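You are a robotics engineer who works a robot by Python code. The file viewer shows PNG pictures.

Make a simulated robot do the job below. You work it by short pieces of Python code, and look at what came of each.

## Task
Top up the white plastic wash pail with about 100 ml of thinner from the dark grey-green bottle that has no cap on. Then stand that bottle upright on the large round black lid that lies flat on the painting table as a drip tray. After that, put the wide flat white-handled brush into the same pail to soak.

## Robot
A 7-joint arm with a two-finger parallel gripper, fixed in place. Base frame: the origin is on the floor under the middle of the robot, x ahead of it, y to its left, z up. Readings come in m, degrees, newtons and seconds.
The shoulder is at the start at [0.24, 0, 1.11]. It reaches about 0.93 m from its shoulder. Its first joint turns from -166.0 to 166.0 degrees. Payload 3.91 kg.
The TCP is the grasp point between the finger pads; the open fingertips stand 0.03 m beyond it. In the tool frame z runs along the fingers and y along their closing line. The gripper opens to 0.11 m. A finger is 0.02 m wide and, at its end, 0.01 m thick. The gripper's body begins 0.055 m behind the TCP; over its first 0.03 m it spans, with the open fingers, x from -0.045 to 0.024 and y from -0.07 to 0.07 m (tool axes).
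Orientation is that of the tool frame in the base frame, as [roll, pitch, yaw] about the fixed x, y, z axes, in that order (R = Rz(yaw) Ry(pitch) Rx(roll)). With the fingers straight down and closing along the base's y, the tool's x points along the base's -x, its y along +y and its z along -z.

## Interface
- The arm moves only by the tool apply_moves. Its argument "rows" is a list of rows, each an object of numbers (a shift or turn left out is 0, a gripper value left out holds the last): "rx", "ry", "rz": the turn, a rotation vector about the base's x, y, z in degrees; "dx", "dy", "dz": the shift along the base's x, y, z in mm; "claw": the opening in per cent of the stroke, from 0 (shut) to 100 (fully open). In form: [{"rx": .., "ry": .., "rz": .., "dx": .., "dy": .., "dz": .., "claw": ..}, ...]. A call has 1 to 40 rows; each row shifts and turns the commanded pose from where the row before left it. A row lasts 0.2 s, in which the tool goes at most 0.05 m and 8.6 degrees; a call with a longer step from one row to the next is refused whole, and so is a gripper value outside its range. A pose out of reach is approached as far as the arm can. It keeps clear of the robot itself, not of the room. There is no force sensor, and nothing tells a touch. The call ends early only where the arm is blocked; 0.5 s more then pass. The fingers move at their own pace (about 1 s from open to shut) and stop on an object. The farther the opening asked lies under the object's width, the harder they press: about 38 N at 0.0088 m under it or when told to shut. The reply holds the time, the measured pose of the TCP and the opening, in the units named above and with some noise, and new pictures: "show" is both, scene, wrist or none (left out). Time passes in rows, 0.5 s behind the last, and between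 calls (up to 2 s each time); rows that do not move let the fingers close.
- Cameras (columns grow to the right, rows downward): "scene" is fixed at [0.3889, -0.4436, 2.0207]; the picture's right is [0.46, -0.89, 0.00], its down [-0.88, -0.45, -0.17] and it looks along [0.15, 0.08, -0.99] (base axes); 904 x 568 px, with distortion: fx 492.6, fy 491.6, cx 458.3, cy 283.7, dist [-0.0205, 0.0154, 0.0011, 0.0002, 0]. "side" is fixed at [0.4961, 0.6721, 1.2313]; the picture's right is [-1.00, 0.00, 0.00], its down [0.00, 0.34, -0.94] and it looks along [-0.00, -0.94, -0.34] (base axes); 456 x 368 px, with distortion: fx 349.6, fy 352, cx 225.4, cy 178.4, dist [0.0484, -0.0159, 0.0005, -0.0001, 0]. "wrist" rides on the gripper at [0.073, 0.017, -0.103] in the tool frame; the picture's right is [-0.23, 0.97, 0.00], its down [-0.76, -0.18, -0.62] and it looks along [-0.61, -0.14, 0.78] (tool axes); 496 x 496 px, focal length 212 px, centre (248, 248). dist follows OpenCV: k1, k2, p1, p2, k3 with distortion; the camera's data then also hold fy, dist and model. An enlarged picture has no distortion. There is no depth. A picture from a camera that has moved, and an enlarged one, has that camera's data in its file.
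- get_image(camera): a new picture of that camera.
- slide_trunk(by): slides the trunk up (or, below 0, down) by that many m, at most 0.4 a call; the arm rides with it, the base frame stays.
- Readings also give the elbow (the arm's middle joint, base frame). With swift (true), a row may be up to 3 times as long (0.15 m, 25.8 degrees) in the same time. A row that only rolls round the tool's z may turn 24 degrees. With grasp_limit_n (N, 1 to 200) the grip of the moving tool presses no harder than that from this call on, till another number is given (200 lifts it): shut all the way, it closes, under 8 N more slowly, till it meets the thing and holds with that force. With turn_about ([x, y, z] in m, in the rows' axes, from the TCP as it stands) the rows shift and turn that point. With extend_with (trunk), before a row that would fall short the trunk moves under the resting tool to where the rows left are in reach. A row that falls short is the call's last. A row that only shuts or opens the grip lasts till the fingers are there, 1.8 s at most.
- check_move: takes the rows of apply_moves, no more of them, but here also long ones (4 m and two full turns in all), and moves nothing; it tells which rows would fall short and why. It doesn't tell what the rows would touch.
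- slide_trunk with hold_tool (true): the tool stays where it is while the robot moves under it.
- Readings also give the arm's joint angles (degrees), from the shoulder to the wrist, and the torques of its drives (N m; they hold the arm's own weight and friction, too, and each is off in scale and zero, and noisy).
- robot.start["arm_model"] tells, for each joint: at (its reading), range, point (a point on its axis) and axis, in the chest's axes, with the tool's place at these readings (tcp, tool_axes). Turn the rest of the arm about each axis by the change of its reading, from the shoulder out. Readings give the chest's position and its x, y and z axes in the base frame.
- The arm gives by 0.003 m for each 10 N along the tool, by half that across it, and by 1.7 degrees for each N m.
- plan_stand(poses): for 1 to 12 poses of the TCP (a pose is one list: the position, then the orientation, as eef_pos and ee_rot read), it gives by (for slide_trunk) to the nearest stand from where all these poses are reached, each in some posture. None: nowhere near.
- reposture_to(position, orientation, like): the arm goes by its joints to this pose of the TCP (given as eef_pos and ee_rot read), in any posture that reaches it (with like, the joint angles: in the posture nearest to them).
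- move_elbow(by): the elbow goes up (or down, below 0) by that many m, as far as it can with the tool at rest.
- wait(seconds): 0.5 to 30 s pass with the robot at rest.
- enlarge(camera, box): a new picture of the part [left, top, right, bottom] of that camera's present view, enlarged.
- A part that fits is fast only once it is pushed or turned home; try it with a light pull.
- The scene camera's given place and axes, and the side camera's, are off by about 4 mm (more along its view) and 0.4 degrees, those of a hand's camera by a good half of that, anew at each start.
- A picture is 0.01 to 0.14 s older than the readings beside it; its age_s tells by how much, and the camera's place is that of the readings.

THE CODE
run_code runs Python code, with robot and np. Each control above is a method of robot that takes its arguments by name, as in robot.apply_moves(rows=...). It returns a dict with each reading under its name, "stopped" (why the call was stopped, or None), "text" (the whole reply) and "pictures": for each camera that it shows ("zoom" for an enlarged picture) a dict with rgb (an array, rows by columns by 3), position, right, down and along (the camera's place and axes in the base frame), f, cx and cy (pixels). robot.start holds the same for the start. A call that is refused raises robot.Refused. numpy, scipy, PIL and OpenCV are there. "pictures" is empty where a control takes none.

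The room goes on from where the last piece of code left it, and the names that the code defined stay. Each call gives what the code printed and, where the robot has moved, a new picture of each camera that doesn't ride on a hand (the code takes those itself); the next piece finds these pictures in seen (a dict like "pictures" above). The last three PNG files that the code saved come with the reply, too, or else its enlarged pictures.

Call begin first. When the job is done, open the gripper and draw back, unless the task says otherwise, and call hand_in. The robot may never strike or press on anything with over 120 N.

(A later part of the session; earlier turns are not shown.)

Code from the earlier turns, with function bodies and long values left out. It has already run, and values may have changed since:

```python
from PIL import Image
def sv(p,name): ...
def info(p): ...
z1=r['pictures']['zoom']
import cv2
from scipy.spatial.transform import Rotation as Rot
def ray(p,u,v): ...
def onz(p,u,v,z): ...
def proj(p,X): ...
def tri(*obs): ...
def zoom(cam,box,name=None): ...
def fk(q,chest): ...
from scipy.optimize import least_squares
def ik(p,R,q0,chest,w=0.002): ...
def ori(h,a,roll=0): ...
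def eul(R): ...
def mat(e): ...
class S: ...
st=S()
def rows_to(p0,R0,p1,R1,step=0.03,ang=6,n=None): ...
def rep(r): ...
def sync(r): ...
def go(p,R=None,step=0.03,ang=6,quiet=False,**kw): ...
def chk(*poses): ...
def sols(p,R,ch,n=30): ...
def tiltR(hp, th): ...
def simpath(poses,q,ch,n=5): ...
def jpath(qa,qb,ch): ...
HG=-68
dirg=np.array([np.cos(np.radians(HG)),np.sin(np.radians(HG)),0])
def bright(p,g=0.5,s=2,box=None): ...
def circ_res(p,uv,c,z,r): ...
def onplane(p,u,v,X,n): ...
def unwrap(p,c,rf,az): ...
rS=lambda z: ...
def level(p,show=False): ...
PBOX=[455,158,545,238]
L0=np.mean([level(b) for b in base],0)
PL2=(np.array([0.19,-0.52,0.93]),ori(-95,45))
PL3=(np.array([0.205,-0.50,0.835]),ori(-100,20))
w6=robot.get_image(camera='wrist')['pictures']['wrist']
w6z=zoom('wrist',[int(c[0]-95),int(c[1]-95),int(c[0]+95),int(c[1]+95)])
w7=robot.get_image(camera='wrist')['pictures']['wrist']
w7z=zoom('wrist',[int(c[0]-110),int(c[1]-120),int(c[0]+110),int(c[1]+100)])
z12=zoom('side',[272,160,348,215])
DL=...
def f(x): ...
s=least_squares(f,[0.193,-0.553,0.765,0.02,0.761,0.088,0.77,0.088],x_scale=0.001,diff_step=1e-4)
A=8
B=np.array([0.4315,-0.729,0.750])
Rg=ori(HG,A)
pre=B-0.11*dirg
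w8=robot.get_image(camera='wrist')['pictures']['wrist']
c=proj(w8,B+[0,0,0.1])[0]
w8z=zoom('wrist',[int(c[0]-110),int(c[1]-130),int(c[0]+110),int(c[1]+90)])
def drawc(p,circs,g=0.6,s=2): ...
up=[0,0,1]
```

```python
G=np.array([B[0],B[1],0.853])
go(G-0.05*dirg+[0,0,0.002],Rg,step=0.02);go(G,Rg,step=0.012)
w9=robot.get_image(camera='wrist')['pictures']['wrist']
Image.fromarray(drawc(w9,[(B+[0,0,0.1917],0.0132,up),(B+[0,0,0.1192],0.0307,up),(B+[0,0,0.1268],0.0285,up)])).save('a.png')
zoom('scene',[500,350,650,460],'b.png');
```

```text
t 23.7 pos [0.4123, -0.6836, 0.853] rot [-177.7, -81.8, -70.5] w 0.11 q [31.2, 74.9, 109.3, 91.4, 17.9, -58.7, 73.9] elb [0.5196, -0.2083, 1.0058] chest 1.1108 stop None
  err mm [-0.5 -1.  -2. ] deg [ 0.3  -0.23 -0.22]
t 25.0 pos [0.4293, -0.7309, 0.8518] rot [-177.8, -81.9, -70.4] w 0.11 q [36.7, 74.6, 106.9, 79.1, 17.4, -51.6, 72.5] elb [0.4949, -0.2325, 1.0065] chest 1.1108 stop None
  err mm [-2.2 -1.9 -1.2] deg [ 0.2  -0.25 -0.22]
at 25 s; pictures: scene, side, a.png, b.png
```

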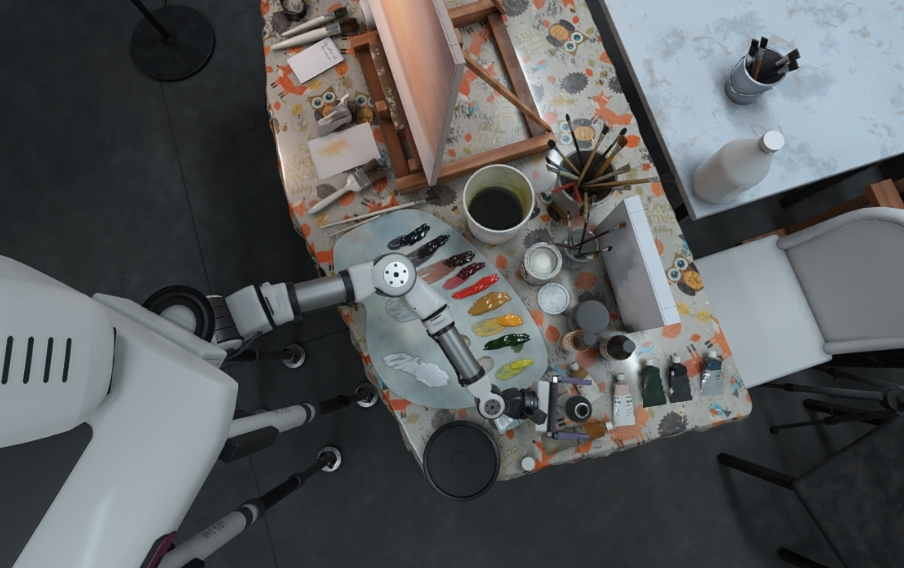

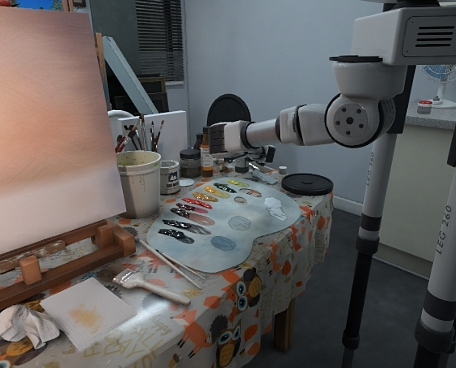

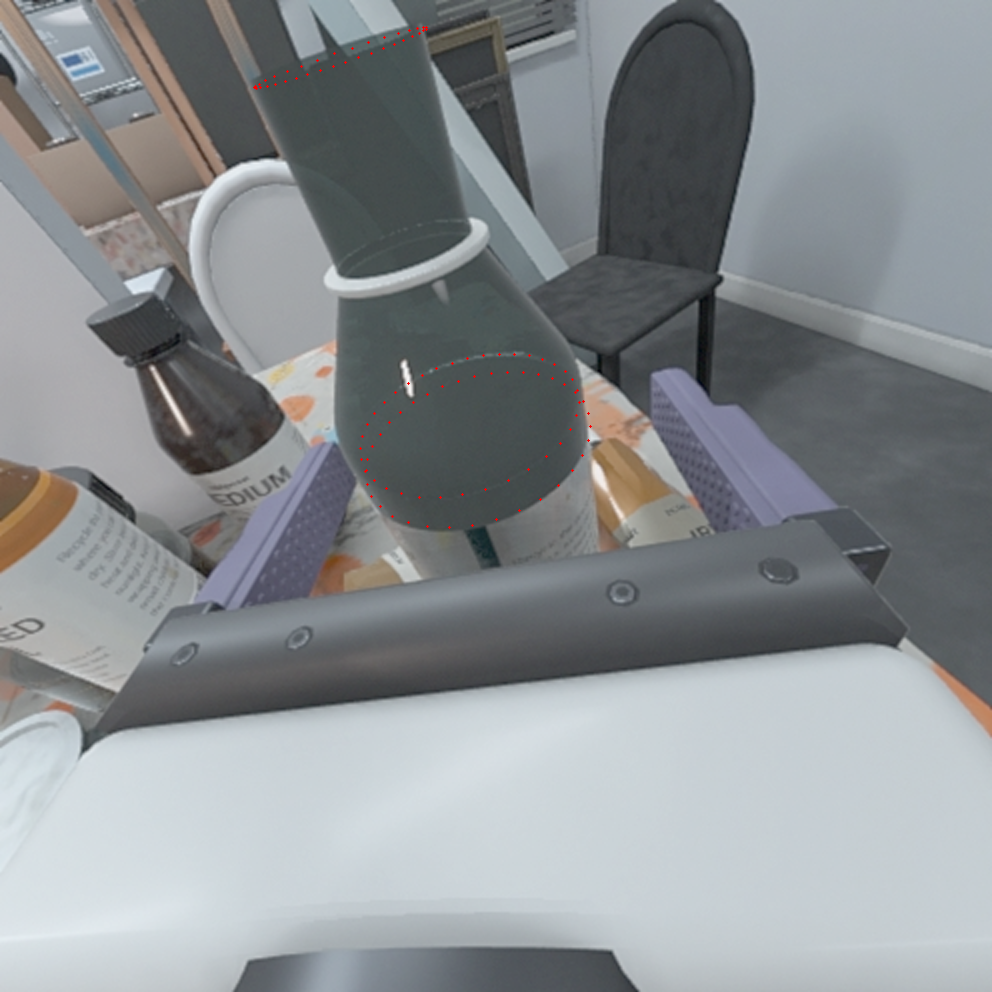

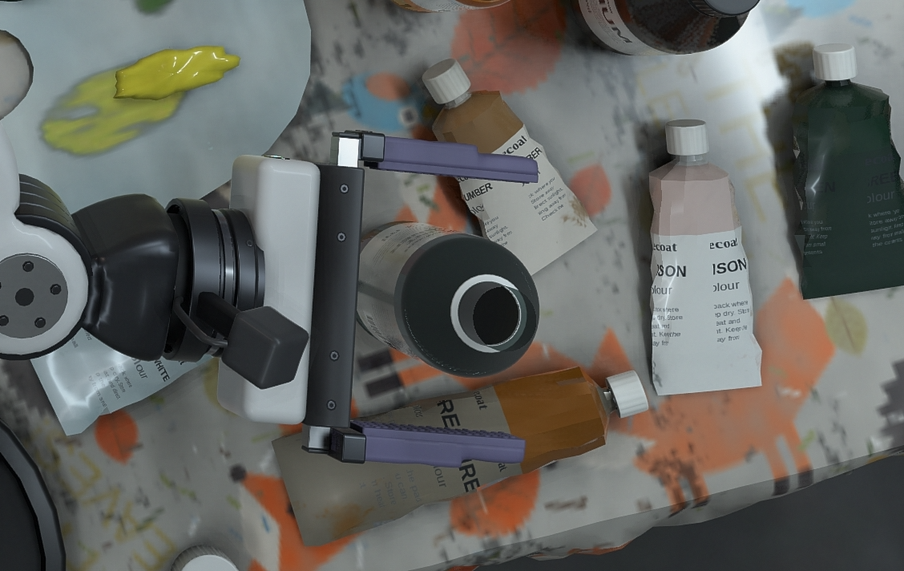

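```python
go(G+[0.002,0.0012,0.0005],Rg)
r=robot.apply_moves(rows=[dict(claw=75),dict(claw=65)]+[{}]*0);rep(r)
r=robot.apply_moves(rows=[dict(claw=0),dict(dx=0),dict(dx=0)],grasp_limit_n=30);rep(r)
rg=robot.wait(seconds=0.5);rep(rg)
pG=np.array(rg['eef_pos']);RG=mat(rg['ee_rot'])
w10=robot.get_image(camera='wrist')['pictures']['wrist']
Image.fromarray(drawc(w10,[(B+[0,0,0.1917],0.0132,up),(B+[0,0,0.1192],0.0307,up),(B+[0,0,0.1268],0.0285,up)])).save('a.png')
go(st.p+[0,0,0.03],step=0.008)
r=robot.get_image(camera='wrist');w11=r['pictures']['wrist']
Image.fromarray(bright(w11,0.6)).save('b.png')
```

```text
t 25.5 pos [0.4324, -0.7294, 0.8522] rot [-177.8, -81.9, -70.4] w 0.11 q [36.3, 74.8, 106.9, 79.5, 17.3, -51.5, 72.6] elb [0.498, -0.2299, 1.0074] chest 1.1108 stop None
  err mm [-1.1 -1.6 -1.3] deg [ 0.2  -0.25 -0.22]
t 26.7 pos [0.4324, -0.7294, 0.8524] rot [-179.7, -81.9, -68.1] w 0.0723 q [36.4, 74.6, 106.7, 79.5, 17.3, -51.8, 72.5] elb [0.4953, -0.2297, 1.0065] chest 1.1108 stop None
t 28.3 pos [0.432, -0.7295, 0.8525] rot [-179.4, -81.9, -68.6] w 0.0582 q [36.4, 74.6, 106.7, 79.5, 17.3, -51.8, 72.5] elb [0.4956, -0.233, 1.0074] chest 1.1108 stop None
t 28.8 pos [0.4321, -0.7295, 0.8525] rot [-179.5, -81.9, -68.5] w 0.0582 q [36.4, 74.6, 106.7, 79.5, 17.3, -51.8, 72.5] elb [0.4956, -0.233, 1.0074] chest 1.1108 stop None
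t 30.0 pos [0.4338, -0.7282, 0.8833] rot [-179.9, -81.9, -68.1] w 0.0592 q [35.3, 78.2, 106.2, 82.9, 13.1, -52.9, 74.5] elb [0.5046, -0.2297, 1.0254] chest 1.1087 stop None
  err mm [ 0.3 -0.4 -0.2] deg [ 0.1   0.02 -0.  ]
at 30 s; pictures: scene, side, a.png, b.png
```

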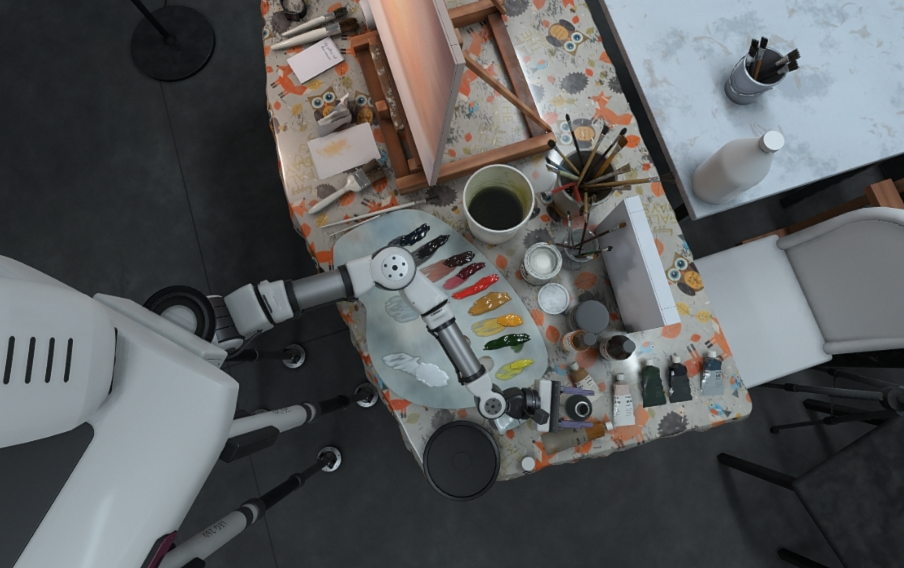

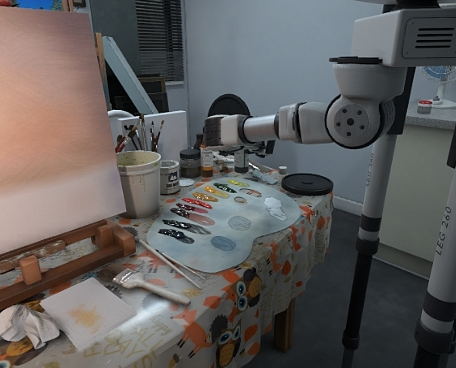

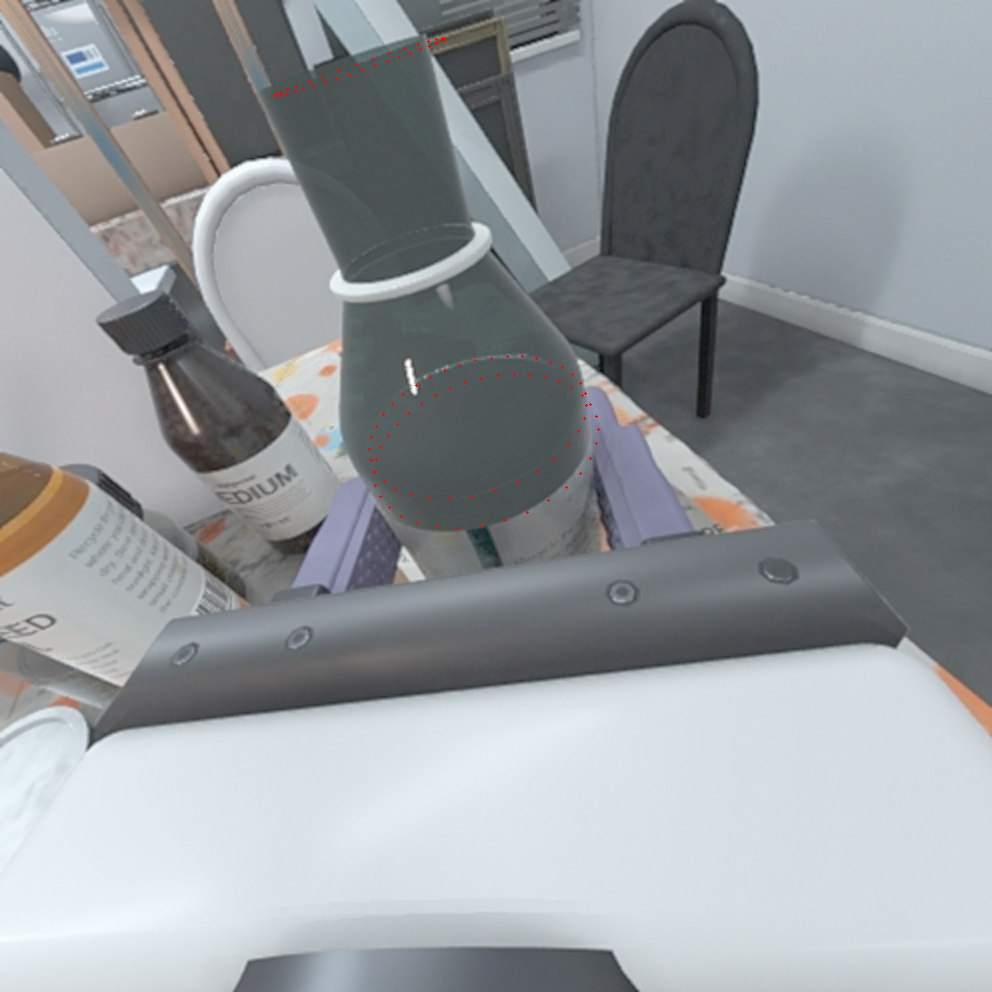

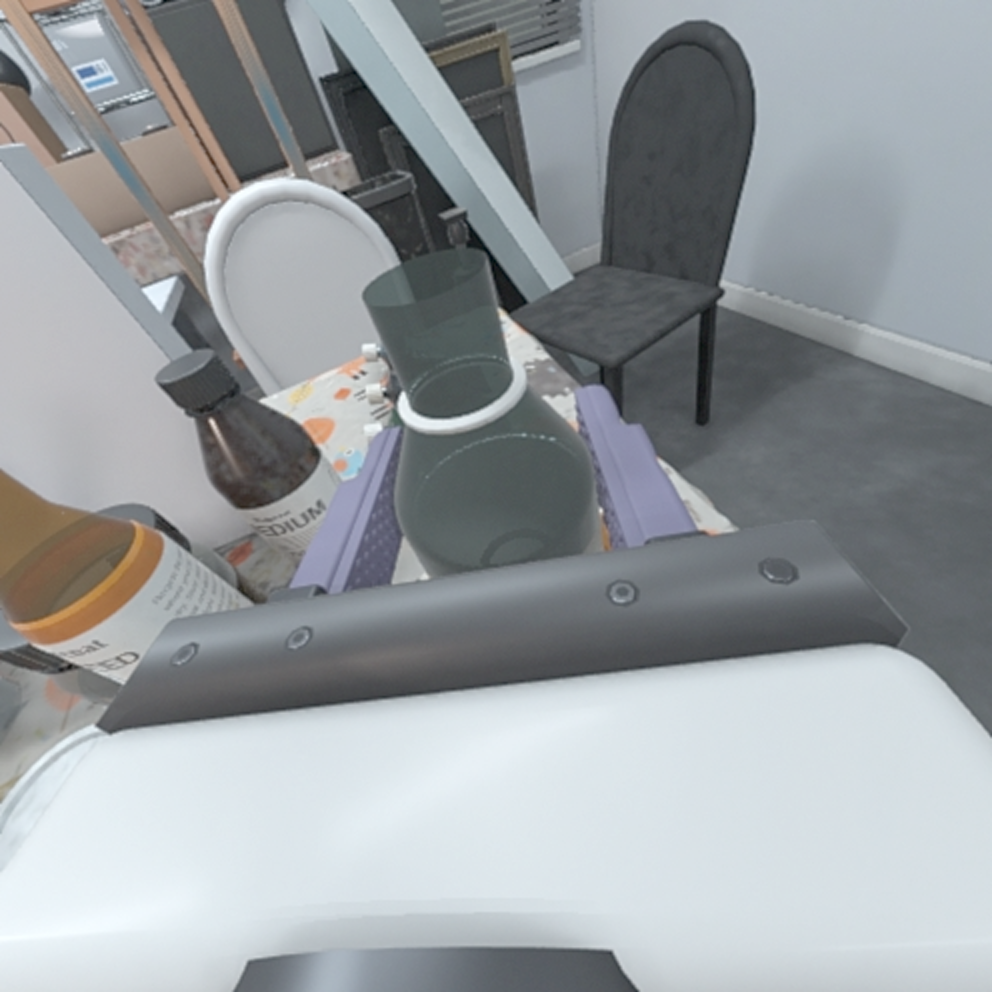

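```python
print(rg['text']);print(st.r['text'])
r=robot.wait(seconds=0.5);print(r['text'])
zoom('scene',[530,370,630,445],'a.png');zoom('side',[205,115,285,185],'b.png')
w=robot.get_image(camera='wrist')['pictures']['wrist']
Image.fromarray(drawc(w,[(B+[0,0,0.1917],0.0132,up),(B+[0,0,0.1192],0.0307,up),(B+[0,0,0.1268],0.0285,up)])).save('c.png')
```

```text
time: 28.8
eef_pos: [0.4321, -0.7295, 0.8525]
ee_rot: [-179.5, -81.9, -68.5]
width: 0.0582
joint angles: [36.4, 74.6, 106.7, 79.5, 17.3, -51.8, 72.5]
joint torques: [0.2, 16.97, -9.33, 1.4, 0.85, -0.39, -0.18]
elbow: [0.4956, -0.233, 1.0074]
trunk travel left (down, up): [-0.625, 0.057]
chest position: [0.1401, 0.0, 1.1108]
chest axes: [[1.0, 0.0, 0.0], [0.0, 1.0, 0.0], [0.0, 0.0, 1.0]]
time: 30.0
eef_pos: [0.4338, -0.7282, 0.8833]
ee_rot: [-179.9, -81.9, -68.1]
width: 0.0592
joint angles: [35.3, 78.2, 106.2, 82.9, 13.1, -52.9, 74.5]
joint torques: [-0.06, 17.38, -9.85, 0.73, 0.96, -0.27, -0.17]
elbow: [0.5046, -0.2297, 1.0254]
joints allow a turn about the tool's z of: [140.0, -360.0]
trunk travel left (down, up): [-0.625, 0.057]
chest position: [0.1403, -0.0004, 1.1087]
chest axes: [[1.0, 0.0, 0.0], [0.0, 1.0, 0.0], [0.0, 0.0, 1.0]]
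time: 30.8
eef_pos: [0.4338, -0.7283, 0.8834]
ee_rot: [-179.3, -82.0, -68.6]
width: 0.0579
joint angles: [35.4, 78.2, 106.2, 82.9, 13.1, -52.9, 74.6]
joint torques: [0.43, 17.16, -9.76, 1.3, 0.8, -0.26, -0.13]
elbow: [0.5046, -0.2297, 1.0254]
trunk travel left (down, up): [-0.625, 0.057]
chest position: [0.1403, -0.0004, 1.1088]
chest axes: [[1.0, 0.0, 0.0], [0.0, 1.0, 0.0], [0.0, 0.0, 1.0]]
at 31 s; pictures: scene, side, a.png, b.png, c.png
```

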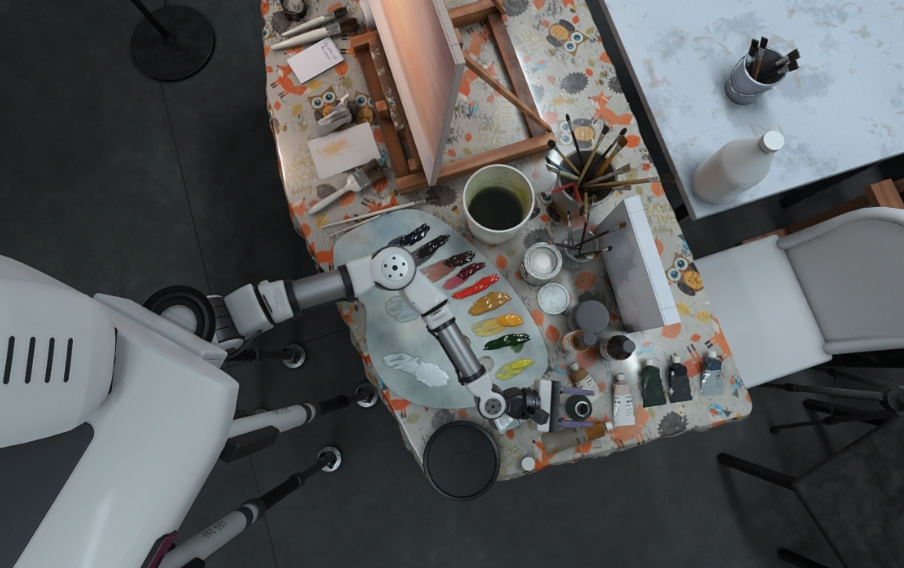

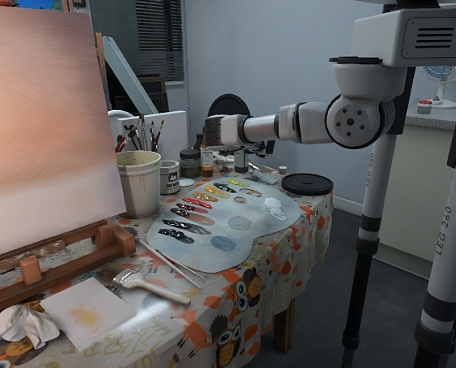

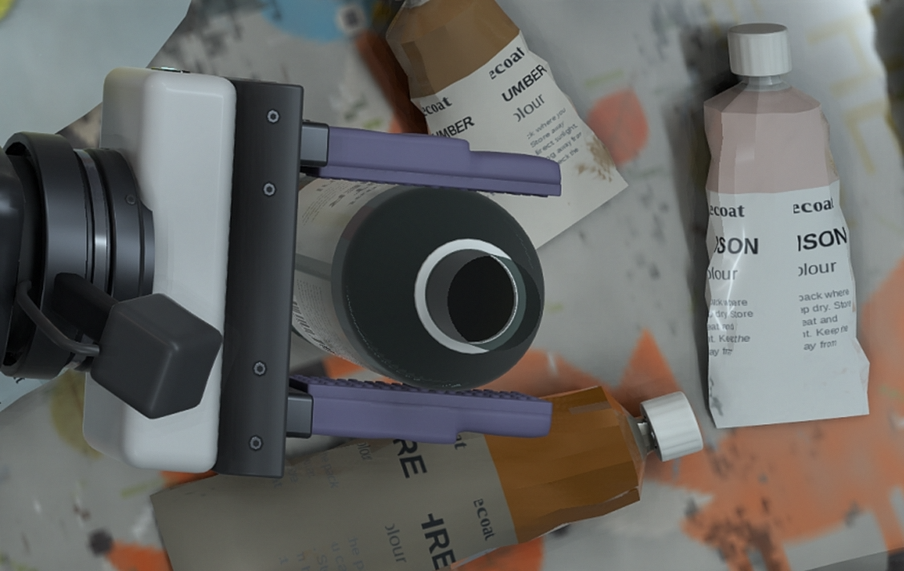

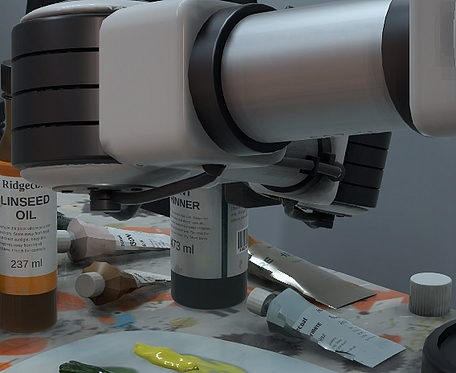

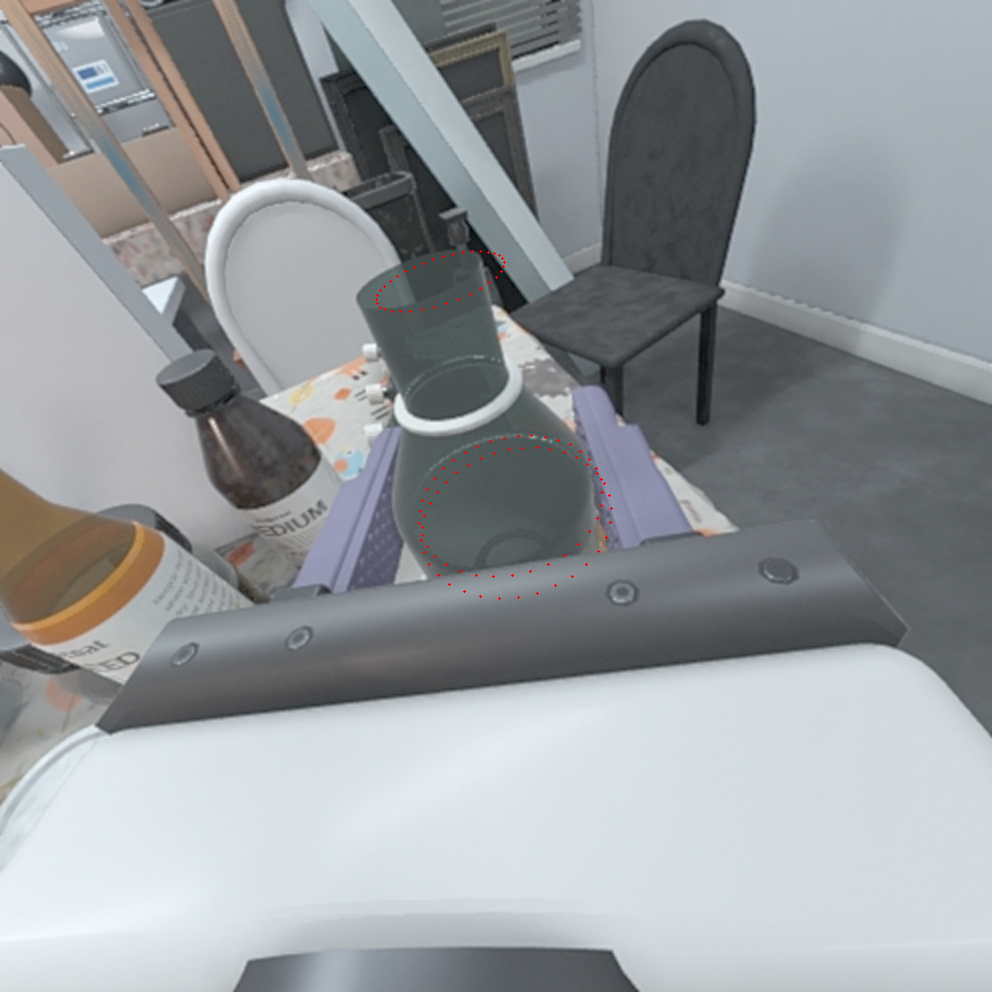

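```python
r=robot.apply_moves(rows=[dict(claw=70)]);rep(r)
go(G+[0.002,0.0012,-0.003],Rg,step=0.012)
r=robot.apply_moves(rows=[dict(claw=0)],grasp_limit_n=30);print(r['text'])
for i in range(2):
    r=robot.wait(seconds=0.5);print('wait',r['time'],r['width'])
for i in range(3):
    r=robot.apply_moves(rows=[dict(dx=0,dy=0,dz=0)]);print('noclaw',r['time'],r['width'])
for i in range(2):
    r=robot.wait(seconds=0.5);print('wait',r['time'],r['width'])
for i in range(3):
    r=robot.apply_moves(rows=[dict(dx=0,dy=0,dz=0.1,claw=0)]);print('claw0',r['time'],r['width'])
```

```text
t 31.5 pos [0.4339, -0.7283, 0.8835] rot [-179.3, -82.0, -68.7] w 0.077 q [35.4, 78.2, 106.2, 82.9, 13.1, -52.9, 74.6] elb [0.5046, -0.2297, 1.0254] chest 1.1088 stop None
t 32.5 pos [0.4335, -0.7278, 0.8504] rot [-179.0, -81.9, -68.8] w 0.077 q [36.1, 74.9, 107.2, 79.9, 17.3, -52.0, 72.2] elb [0.4981, -0.2313, 1.0037] chest 1.1087 stop None
  err mm [0.  0.  0.4] deg [ 0.14 -0.09  0.19]
time: 33.7
eef_pos: [0.4347, -0.727, 0.8497]
ee_rot: [-178.5, -81.9, -69.5]
width: 0.0578
joint angles: [36.2, 74.9, 107.2, 79.7, 17.2, -51.9, 72.2]
joint torques: [0.35, 17.58, -9.47, 1.42, 0.69, -0.31, -0.1]
elbow: [0.4992, -0.2308, 1.0021]
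joints allow a turn about the tool's z of: [140.0, -360.0]
trunk travel left (down, up): [-0.625, 0.057]
chest position: [0.1402, -0.0003, 1.1088]
chest axes: [[1.0, 0.0, 0.0001], [0.0, 1.0, -0.0001], [-0.0001, 0.0001, 1.0]]
wait 34.2 0.0578
wait 34.7 0.0578
noclaw 35.0 0.0578
noclaw 35.3 0.0578
noclaw 35.6 0.0578
wait 36.1 0.0578
wait 36.6 0.0578
claw0 36.9 0.0578
claw0 37.3 0.0578
claw0 37.9 0.0578
at 38 s; pictures: scene, side
```

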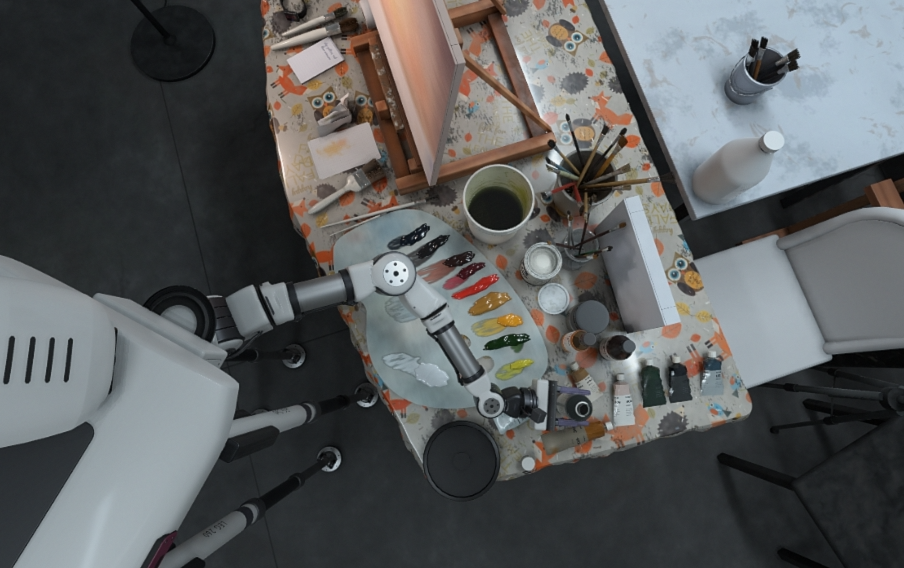

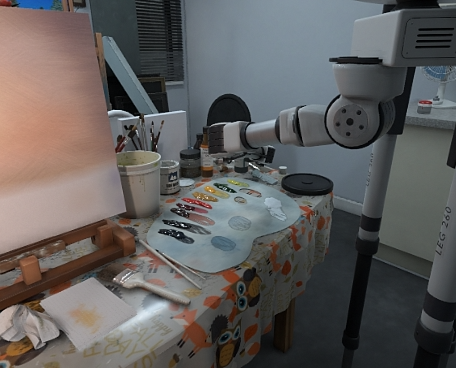

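```python
def wpic(): return robot.get_image(camera='wrist')['pictures']['wrist']
def collar(p):
    g=p['rgb'].astype(float).mean(2);return g
wa=wpic();sa=zoom('side',[225,150,265,185])
ra=robot.wait(seconds=0.5);print(ra['eef_pos'],ra['joint torques'])
pG=np.array(ra['eef_pos']);RG=mat(ra['ee_rot'])
st.p=st.p+[0,0,0.0003]
for i in range(3):
    r=robot.apply_moves(rows=[dict(dz=1,claw=0),dict(dz=1,claw=0)]);st.p=st.p+[0,0,0.002];print(r['eef_pos'],r['width'],r['joint torques'])
r=robot.wait(seconds=0.5);print(r['eef_pos'],r['width'],r['joint torques'])
wb=wpic();sb=zoom('side',[225,150,265,185])
Image.fromarray(np.hstack([bright(wa,0.6,1),bright(wb,0.6,1)])).save('a.png')
Image.fromarray(np.hstack([bright(sa,0.6,1),bright(sb,0.6,1)])).save('b.png')
```

```text
[0.4343, -0.7271, 0.8497] [0.71, 16.48, -9.5, 1.88, 0.8, -0.13, -0.23]
[0.4322, -0.7281, 0.8506] 0.0578 [0.26, 17.92, -10.79, 1.97, 1.06, -0.42, -0.15]
[0.4324, -0.729, 0.8544] 0.0578 [0.29, 18.87, -10.83, 1.99, 1.24, -0.42, -0.09]
[0.4334, -0.7286, 0.8556] 0.0578 [0.51, 19.0, -11.09, 1.76, 1.25, -0.46, -0.11]
[0.4333, -0.7286, 0.8555] 0.0578 [0.55, 18.23, -10.78, 1.57, 1.35, -0.51, -0.12]
at 41 s; pictures: scene, side, a.png, b.png
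```

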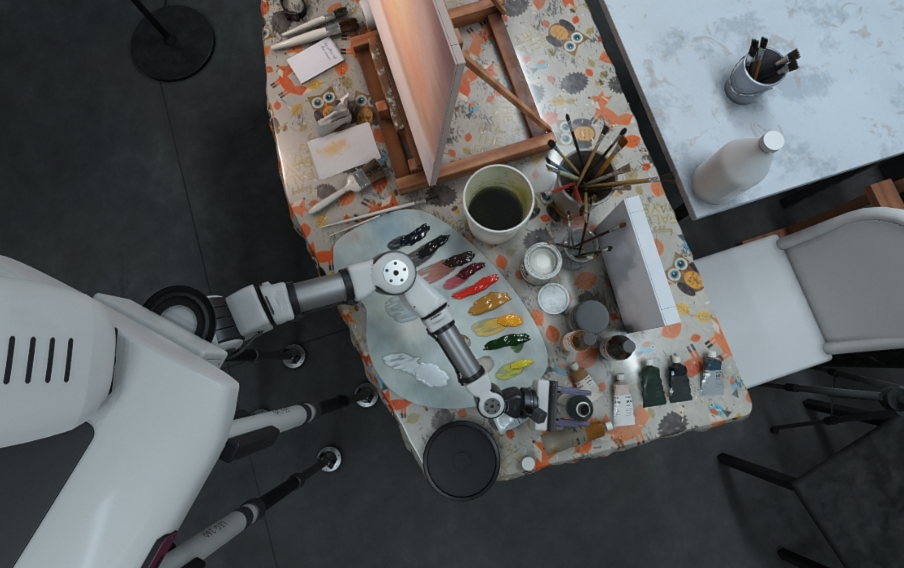

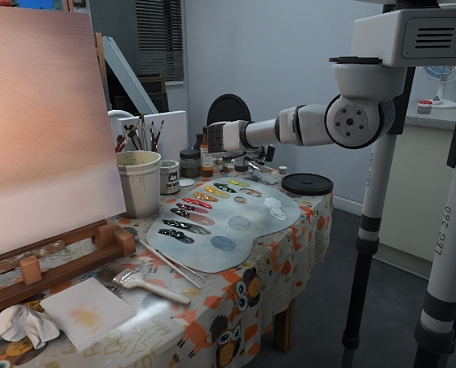

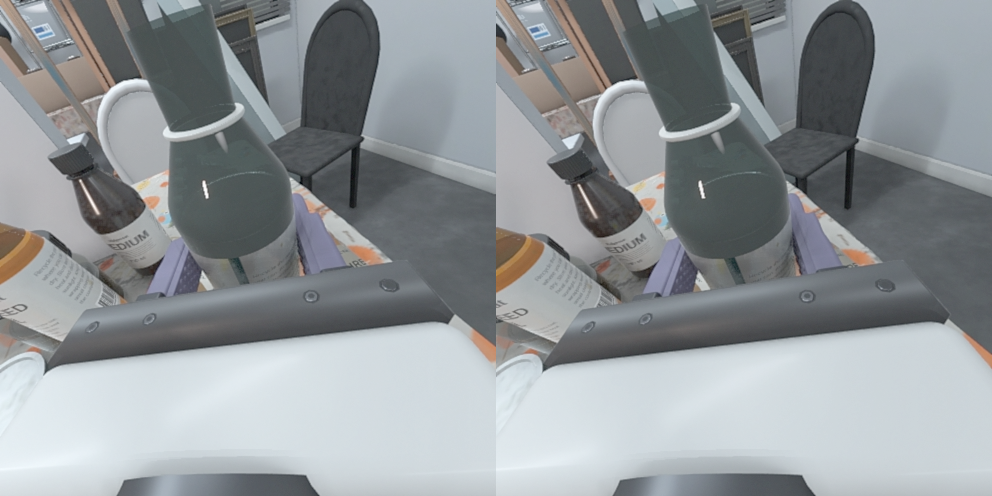

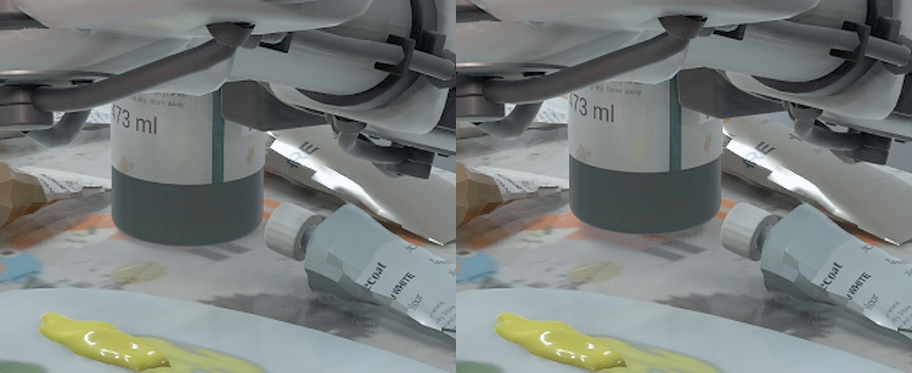

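```python
def ringpos(p):
    g=p['rgb'].astype(float).mean(2)[115:150,172:232];w=np.clip(g-g.max()*0.6,0,None)
    yy,xx=np.mgrid[115:150,172:232];return np.round([(w*xx).sum()/w.sum(),(w*yy).sum()/w.sum()],2)
print(ringpos(wa),ringpos(wb))
go(st.p-[0,0,0.0055],step=0.002,quiet=True) if False else None
r=robot.apply_moves(rows=[dict(dz=-2,claw=0)]*3);st.p=st.p-[0,0,0.006];rep(r)
r=robot.apply_moves(rows=[dict(claw=0)]*4,grasp_limit_n=200);rep(r)
for i in range(3):
    r=robot.wait(seconds=0.7);print(r['width'])
pG=np.array(r['eef_pos']);RG=mat(r['ee_rot']);w12=wpic();print(ringpos(w12))
r=robot.apply_moves(rows=[dict(dz=4,claw=0)]);st.p=st.p+[0,0,0.004];print(r['eef_pos'],r['width'],ringpos(wpic()))
r=robot.apply_moves(rows=[dict(dz=8,claw=0),dict(dz=-8,claw=0)]*3);print(r['eef_pos'],r['width'],ringpos(wpic()))
r=robot.wait(seconds=5);print(r['eef_pos'],r['width'],ringpos(wpic()))
```

```text
[197.02 129.77] [196.92 129.78]
t 41.8 pos [0.4328, -0.7283, 0.8506] rot [-178.2, -82.1, -69.8] w 0.0578 q [36.4, 74.7, 107.1, 79.5, 17.5, -51.9, 72.2] elb [0.4989, -0.2322, 1.0006] chest 1.1088 stop None
t 42.7 pos [0.4325, -0.7283, 0.8505] rot [-177.2, -82.0, -70.8] w 0.0575 q [36.4, 74.8, 107.1, 79.5, 17.5, -52.0, 72.3] elb [0.4954, -0.2326, 1.0029] chest 1.1088 stop None
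0.0575
0.0575
0.0575
[197.01 129.82]
[0.4328, -0.7286, 0.8523] 0.0575 [196.9  129.84]
[0.431, -0.7283, 0.8535] 0.0575 [196.99 129.82]
[0.4311, -0.7284, 0.8536] 0.0575 [196.97 129.83]
at 52 s; pictures: scene, side
```

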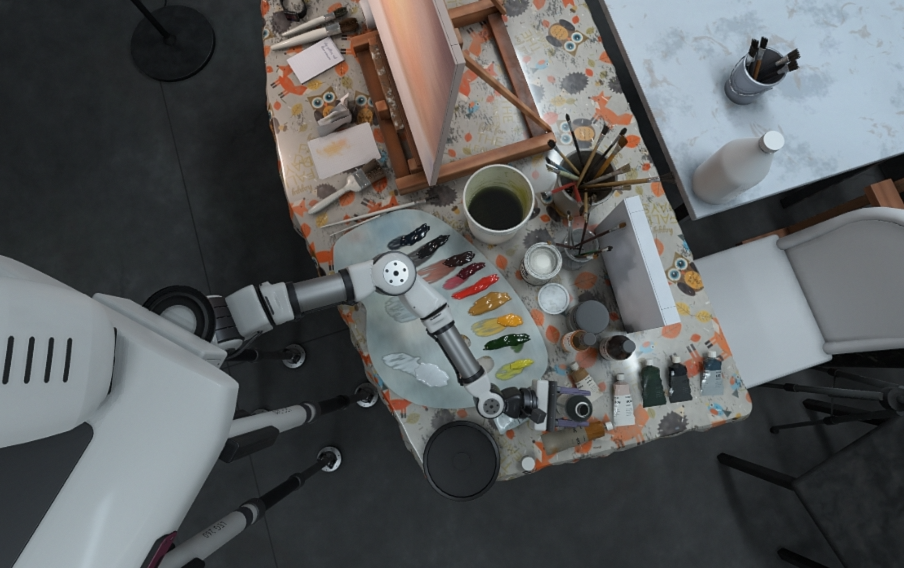

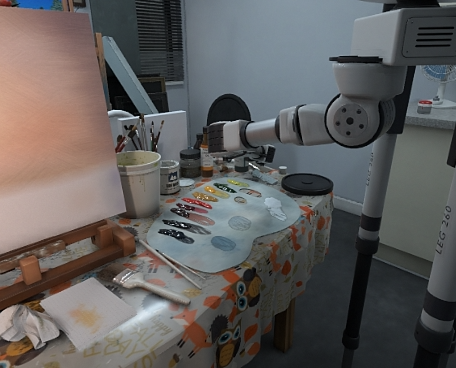

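```python
CLAW=[0]
_rows_to=rows_to
def go(p,R=None,step=0.03,ang=6,quiet=False,smooth=True,**kw):
    R=st.R if R is None else R;p=np.array(p,float)
    rows=_rows_to(st.p,st.R,p,R,step,ang)
    if smooth and len(rows)>=3:
        n=len(rows)+2;w=np.ones(n);w[0]=w[-1]=0.3;w[1]=w[-2]=0.7;w/=w.sum()
        tot=_rows_to(st.p,st.R,p,R,n=1)[0];rows=[{k:float(v*x) for k,v in tot.items()} for x in w]
    for x in rows: x['claw']=CLAW[0]
    for i in range(0,len(rows),40):
        r=robot.apply_moves(rows=rows[i:i+40],**kw);st.r=r
        if r['stopped']:
            print(r['text']);sync(r);raise RuntimeError('stopped')
    st.p=p;st.R=R
    e=np.array(r['eef_pos'])-p;ea=Rot.from_matrix(mat(r['ee_rot'])@R.T).as_rotvec(degrees=True)
    if not quiet: rep(r);print('  err mm',np.round(e*1000,1),'deg',np.round(ea,2))
    if np.linalg.norm(e)>0.012 or np.linalg.norm(ea)>4: print(r['text']);raise RuntimeError('off')
    return r
go(st.p+[0,0,0.02],step=0.008);print(ringpos(wpic()))
# bottle in the tool frame
yt=RG[:,1];Bn=B+yt*((pG-B)@yt)
b_t=RG.T@(Bn-pG);a_t=RG.T@np.array([0,0,1.]);print(b_t,a_t)
Image.fromarray(drawc(w12,[(Bn+[0,0,0.1917],0.0132,up),(Bn+[0,0,0.1192],0.0300,up),(Bn+[0,0,0.1268],0.0285,up),(Bn+[0,0,0.165],0.017,up)])).save('a.png')
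# volume model
H=0.1925
prof=np.array([(0.002,0.0285),(0.131,0.0285),(0.141,0.0265),(0.165,0.0132),(0.168,0.0122),(H,0.0122)])
hs=np.linspace(0.002,H,800);rs=np.interp(hs,prof[:,0],prof[:,1]);dh=hs[1]-hs[0]
def vol_at(th,head=0):
    t=np.radians(th);lipz=H*np.cos(t)-0.0122*np.sin(t)+head
    d=np.clip((hs*np.cos(t)-lipz)/np.sin(t)/rs,-1,1)
    return (rs**2*(np.arccos(d)-d*np.sqrt(1-d*d))).sum()*dh*1e6
V0=np.pi*0.0285**2*0.125*1e6;print('V0',V0)
for th in range(60,88,2): print(th,round(vol_at(th)),round(V0-vol_at(th)))
```

```text
t 53.5 pos [0.4314, -0.7286, 0.874] rot [-178.2, -81.9, -69.9] w 0.0575 q [35.7, 76.9, 106.5, 81.8, 14.8, -52.6, 73.9] elb [0.5046, -0.2322, 1.0211] chest 1.1091 stop None
  err mm [-2.1 -0.8 -0.3] deg [ 0.18 -0.2  -0.12]
[197.04 129.83]
[-0.0996 -0.      0.014 ] [ 0.9905 -0.007  -0.1373]
V0 318.9698291097887
60 381 -62
62 377 -58
64 372 -53
66 366 -48
68 360 -41
70 351 -32
72 341 -22
74 327 -9
76 310 9
78 287 32
80 257 62
82 224 95
84 189 130
86 155 164
at 53 s; pictures: scene, side, a.png
```

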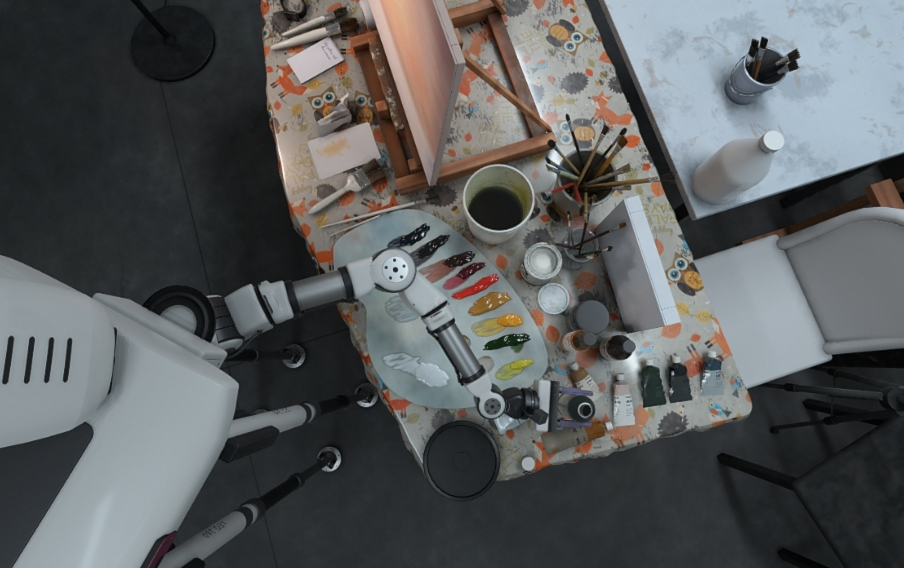

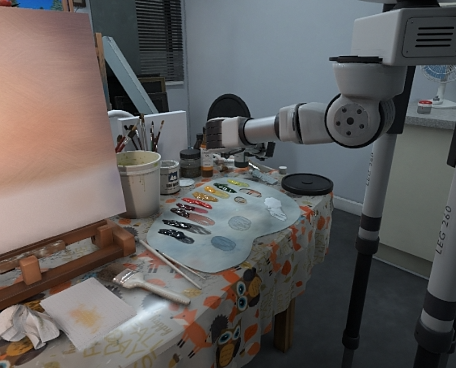

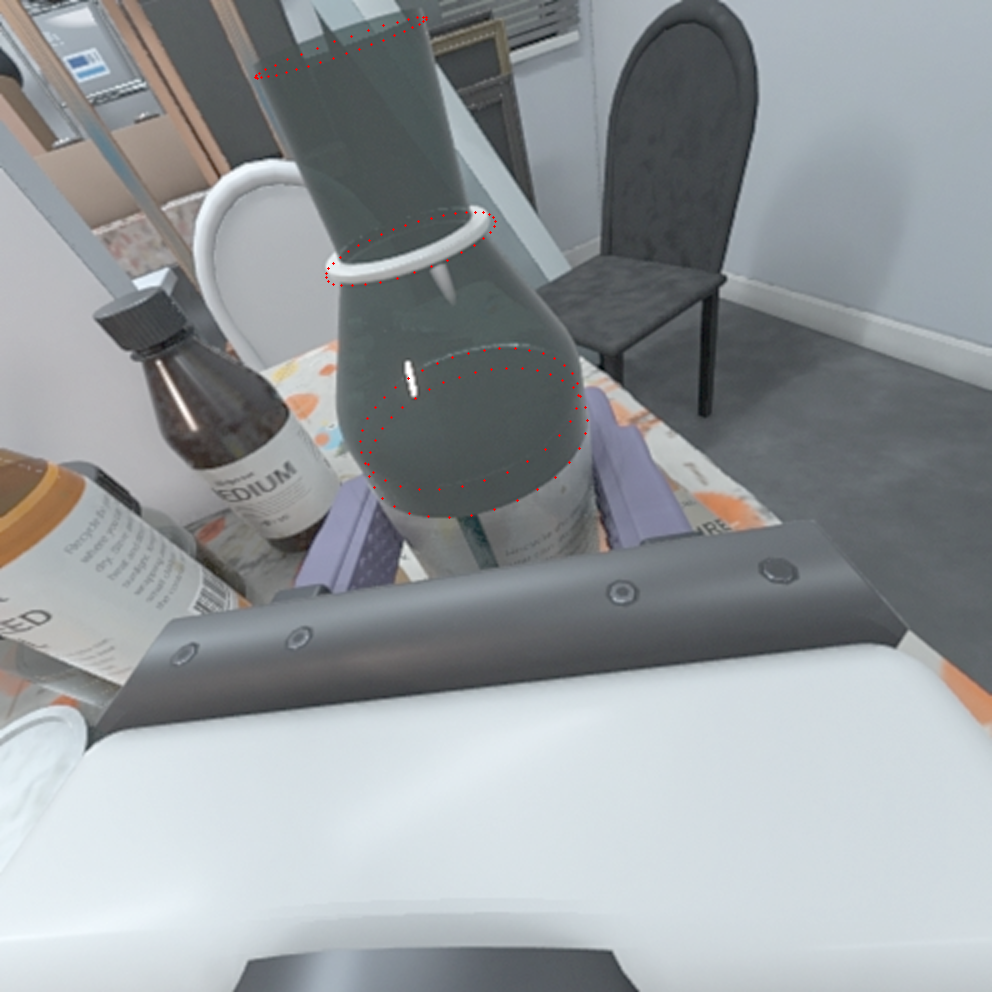

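```python
hp=28
uh=np.array([np.cos(np.radians(hp)),np.sin(np.radians(hp)),0])
hG=np.degrees(np.arctan2(RG[1,2],RG[0,2]))
def Rup(h): return Rot.from_euler('z',h-hG,degrees=True).as_matrix()@RG
RU=Rup(hp-90)
lip_t=b_t+H*a_t+0.0125*(RU.T@uh)
PC=np.array([0.7785,-0.3495,0.922])
def lipz(th): return np.interp(th,[0,20,45,60,70,75,80,90],[1.13,1.11,1.04,1.003,0.984,0.977,0.972,0.968])
def lipu(th): return np.interp(th,[0,20,45,60,90],[-0.14,-0.09,-0.03,-0.018,-0.018])
def pour(th):
    R=tiltR(hp,th)@RU;L=PC+lipu(th)*uh;L[2]=lipz(th);return L-R@lip_t,R
def box(x0,x1,y0,y1,z0,z1):
    g=np.mgrid[x0:x1:8j,y0:y1:14j,z0:z1:10j];return g.reshape(3,-1).T
hand=np.vstack([box(-.011,.011,-.046,-.029,-.055,.03),box(-.011,.011,.029,.046,-.055,.03),box(-.045,.024,-.07,-.069,-.12,-.055),box(-.045,.024,.069,.07,-.12,-.055),box(.05,.1,-.005,.04,-.13,-.08)])
e1=np.cross(a_t,[0,0,1.]);e1/=np.linalg.norm(e1);e2=np.cross(a_t,e1)
bot=np.array([b_t+h*a_t+(np.interp(h,prof[:,0],prof[:,1])+0.002)*(np.cos(t)*e1+np.sin(t)*e2) for h in np.linspace(0,H,40) for t in np.linspace(0,2*np.pi,24)])
def dpail(X):
    r=np.linalg.norm(X[:,:2]-PC[:2],axis=1);return np.hypot(np.clip(r-0.084,0,None),np.clip(X[:,2]-PC[2],0,None)).min()
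for th in (0,10,20,30,45,60,70,75,80,85):
    p,R=pour(th);Xh=hand@R.T+p;Xb=bot@R.T+p;X=np.vstack([Xh,Xb])
    print(th,p,'hand',round(dpail(Xh),3),'bottle',round(dpail(Xb),3),'brush',round(np.linalg.norm(X[:,:2]-[0.71,-0.49],axis=1).min(),3),'canvas',round(np.linalg.norm(X[:,:2]-[0.772,-0.195],axis=1).min(),3),'low',round(X[:,2].min(),3))
C1=(np.array([0.425,-0.715,0.97]),Rup(-68));C2=(np.array([0.43,-0.58,1.02]),Rup(-65))
chk(C1,C2,*[pour(t) for t in (0,20,45,60,75,85)])
go(*C1,step=0.02);print(ringpos(wpic()))
go(*C2,step=0.02);print(ringpos(wpic()))
go(*pour(0),step=0.02);print(ringpos(wpic()))
```

```text
0 [ 0.6431 -0.4212  1.0381] hand 0.082 bottle 0.041 brush 0.061 canvas 0.15 low 0.937
10 [ 0.6513 -0.4169  1.0318] hand 0.064 bottle 0.047 brush 0.062 canvas 0.137 low 0.927
20 [ 0.6602 -0.4121  1.0281] hand 0.051 bottle 0.052 brush 0.061 canvas 0.123 low 0.923
30 [ 0.6694 -0.4072  1.009 ] hand 0.026 bottle 0.046 brush 0.061 canvas 0.112 low 0.906
45 [ 0.6863 -0.3983  0.9843] hand 0.005 bottle 0.027 brush 0.061 canvas 0.089 low 0.891
60 [ 0.6864 -0.3982  0.9685] hand 0.0 bottle 0.019 brush 0.061 canvas 0.072 low 0.889
70 [ 0.6822 -0.4004  0.965 ] hand 0.0 bottle 0.018 brush 0.061 canvas 0.069 low 0.886
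75 [ 0.6811 -0.401   0.966 ] hand 0.0 bottle 0.018 brush 0.061 canvas 0.067 low 0.889
80 [ 0.6805 -0.4013  0.969 ] hand 0.001 bottle 0.02 brush 0.061 canvas 0.066 low 0.893
85 [ 0.6806 -0.4013  0.9751] hand 0.005 bottle 0.024 brush 0.061 canvas 0.065 low 0.902
every row is in reach
t 55.4 pos [0.4241, -0.7162, 0.9691] rot [-178.1, -82.0, -70.0] w 0.0575 q [32.5, 85.6, 102.4, 92.1, 3.3, -56.8, 80.9] elb [0.5238, -0.223, 1.077] chest 1.1123 stop None
  err mm [-0.9 -1.2 -0.9] deg [ 0.05  0.16 -0.06]
[197.13 129.88]
t 57.8 pos [0.4289, -0.5795, 1.0201] rot [-177.7, -82.0, -67.5] w 0.0575 q [15.2, 92.3, 100.2, 121.6, -1.5, -70.7, 82.6] elb [0.5764, -0.1293, 1.1156] chest 1.1039 stop None
  err mm [-1.1  0.5  0.1] deg [ 0.06  0.11 -0.17]
[199.97 129.34]
t 61.3 pos [0.641, -0.4235, 1.0372] rot [-174.9, -82.0, -67.3] w 0.0575 q [-23.1, 96.6, 99.7, 125.2, 1.9, -39.0, 82.0] elb [0.5814, 0.1084, 1.139] chest 1.1039 stop None
  err mm [-2.1 -2.3 -0.9] deg [ 0.21 -0.24 -0.19]
[201.15 129.75]
at 61 s; pictures: scene, side
```

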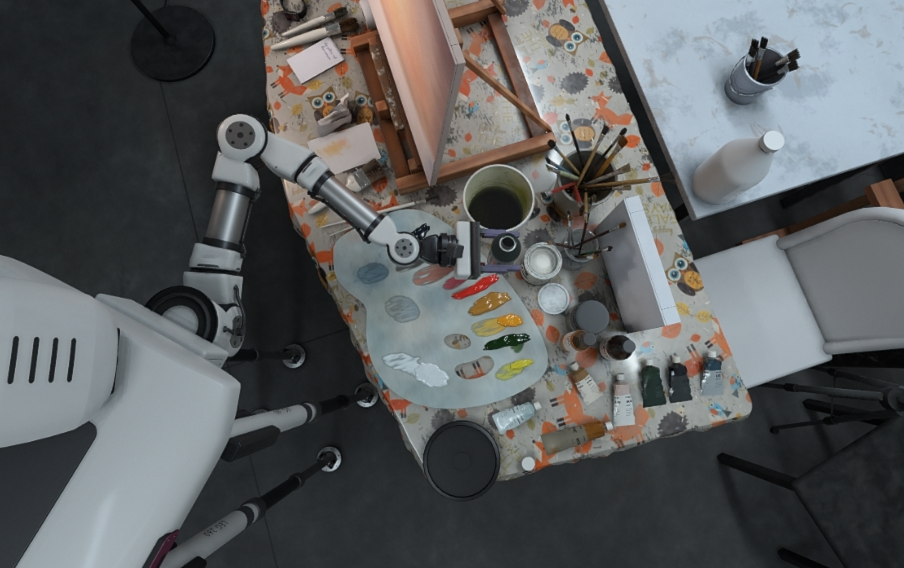

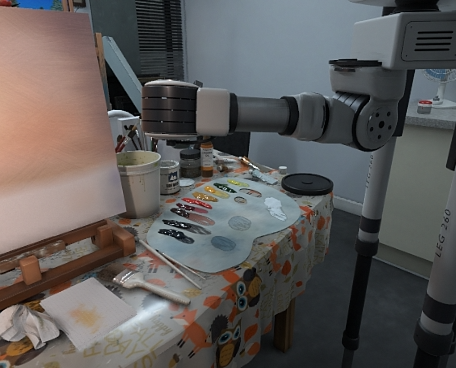

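```python
def lipz(th): return np.interp(th,[0,20,45,60,70,75,80,90],[1.13,1.11,1.058,1.022,1.002,0.994,0.987,0.98])
def lipu(th): return np.interp(th,[0,20,45,60,90],[-0.14,-0.09,-0.034,-0.02,-0.02])
for th in (0,10,20,30,45,52,60,70,75,80,85):
    p,R=pour(th);Xh=hand@R.T+p;Xb=bot@R.T+p
    print(th,p,'hand',round(dpail(Xh),3),'bottle',round(dpail(Xb),3))
r=robot.move_elbow(by=0.14);rep(r)
w13=wpic();Image.fromarray(np.hstack([bright(w12,0.6,1),bright(w13,0.6,1)])).save('a.png')
print(np.round(level(zoom('scene',PBOX))-L0,2))
```

```text
0 [ 0.6431 -0.4212  1.0381] hand 0.082 bottle 0.041
10 [ 0.6513 -0.4169  1.0318] hand 0.064 bottle 0.047
20 [ 0.6602 -0.4121  1.0281] hand 0.051 bottle 0.052
30 [ 0.668  -0.408   1.0162] hand 0.033 bottle 0.051
45 [ 0.6827 -0.4001  1.0023] hand 0.018 bottle 0.043
52 [ 0.683 -0.4    0.995] hand 0.015 bottle 0.041
60 [ 0.6846 -0.3991  0.9875] hand 0.008 bottle 0.037
70 [ 0.6805 -0.4013  0.983 ] hand 0.003 bottle 0.035
75 [ 0.6793 -0.402   0.983 ] hand 0.002 bottle 0.035
80 [ 0.6788 -0.4023  0.984 ] hand 0.002 bottle 0.035
85 [ 0.6789 -0.4022  0.9886] hand 0.007 bottle 0.038
t 62.6 pos [0.6409, -0.4236, 1.0373] rot [-174.8, -82.1, -67.3] w 0.0575 q [-14.8, 121.0, 116.0, 125.2, 18.0, -43.8, 43.2] elb [0.5552, 0.051, 1.2771] chest 1.1042 stop None
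[ 0.   -0.01 -0.   -0.01  0.01  0.02 -0.    0.01  0.01]
at 63 s; pictures: scene, side, a.png
```

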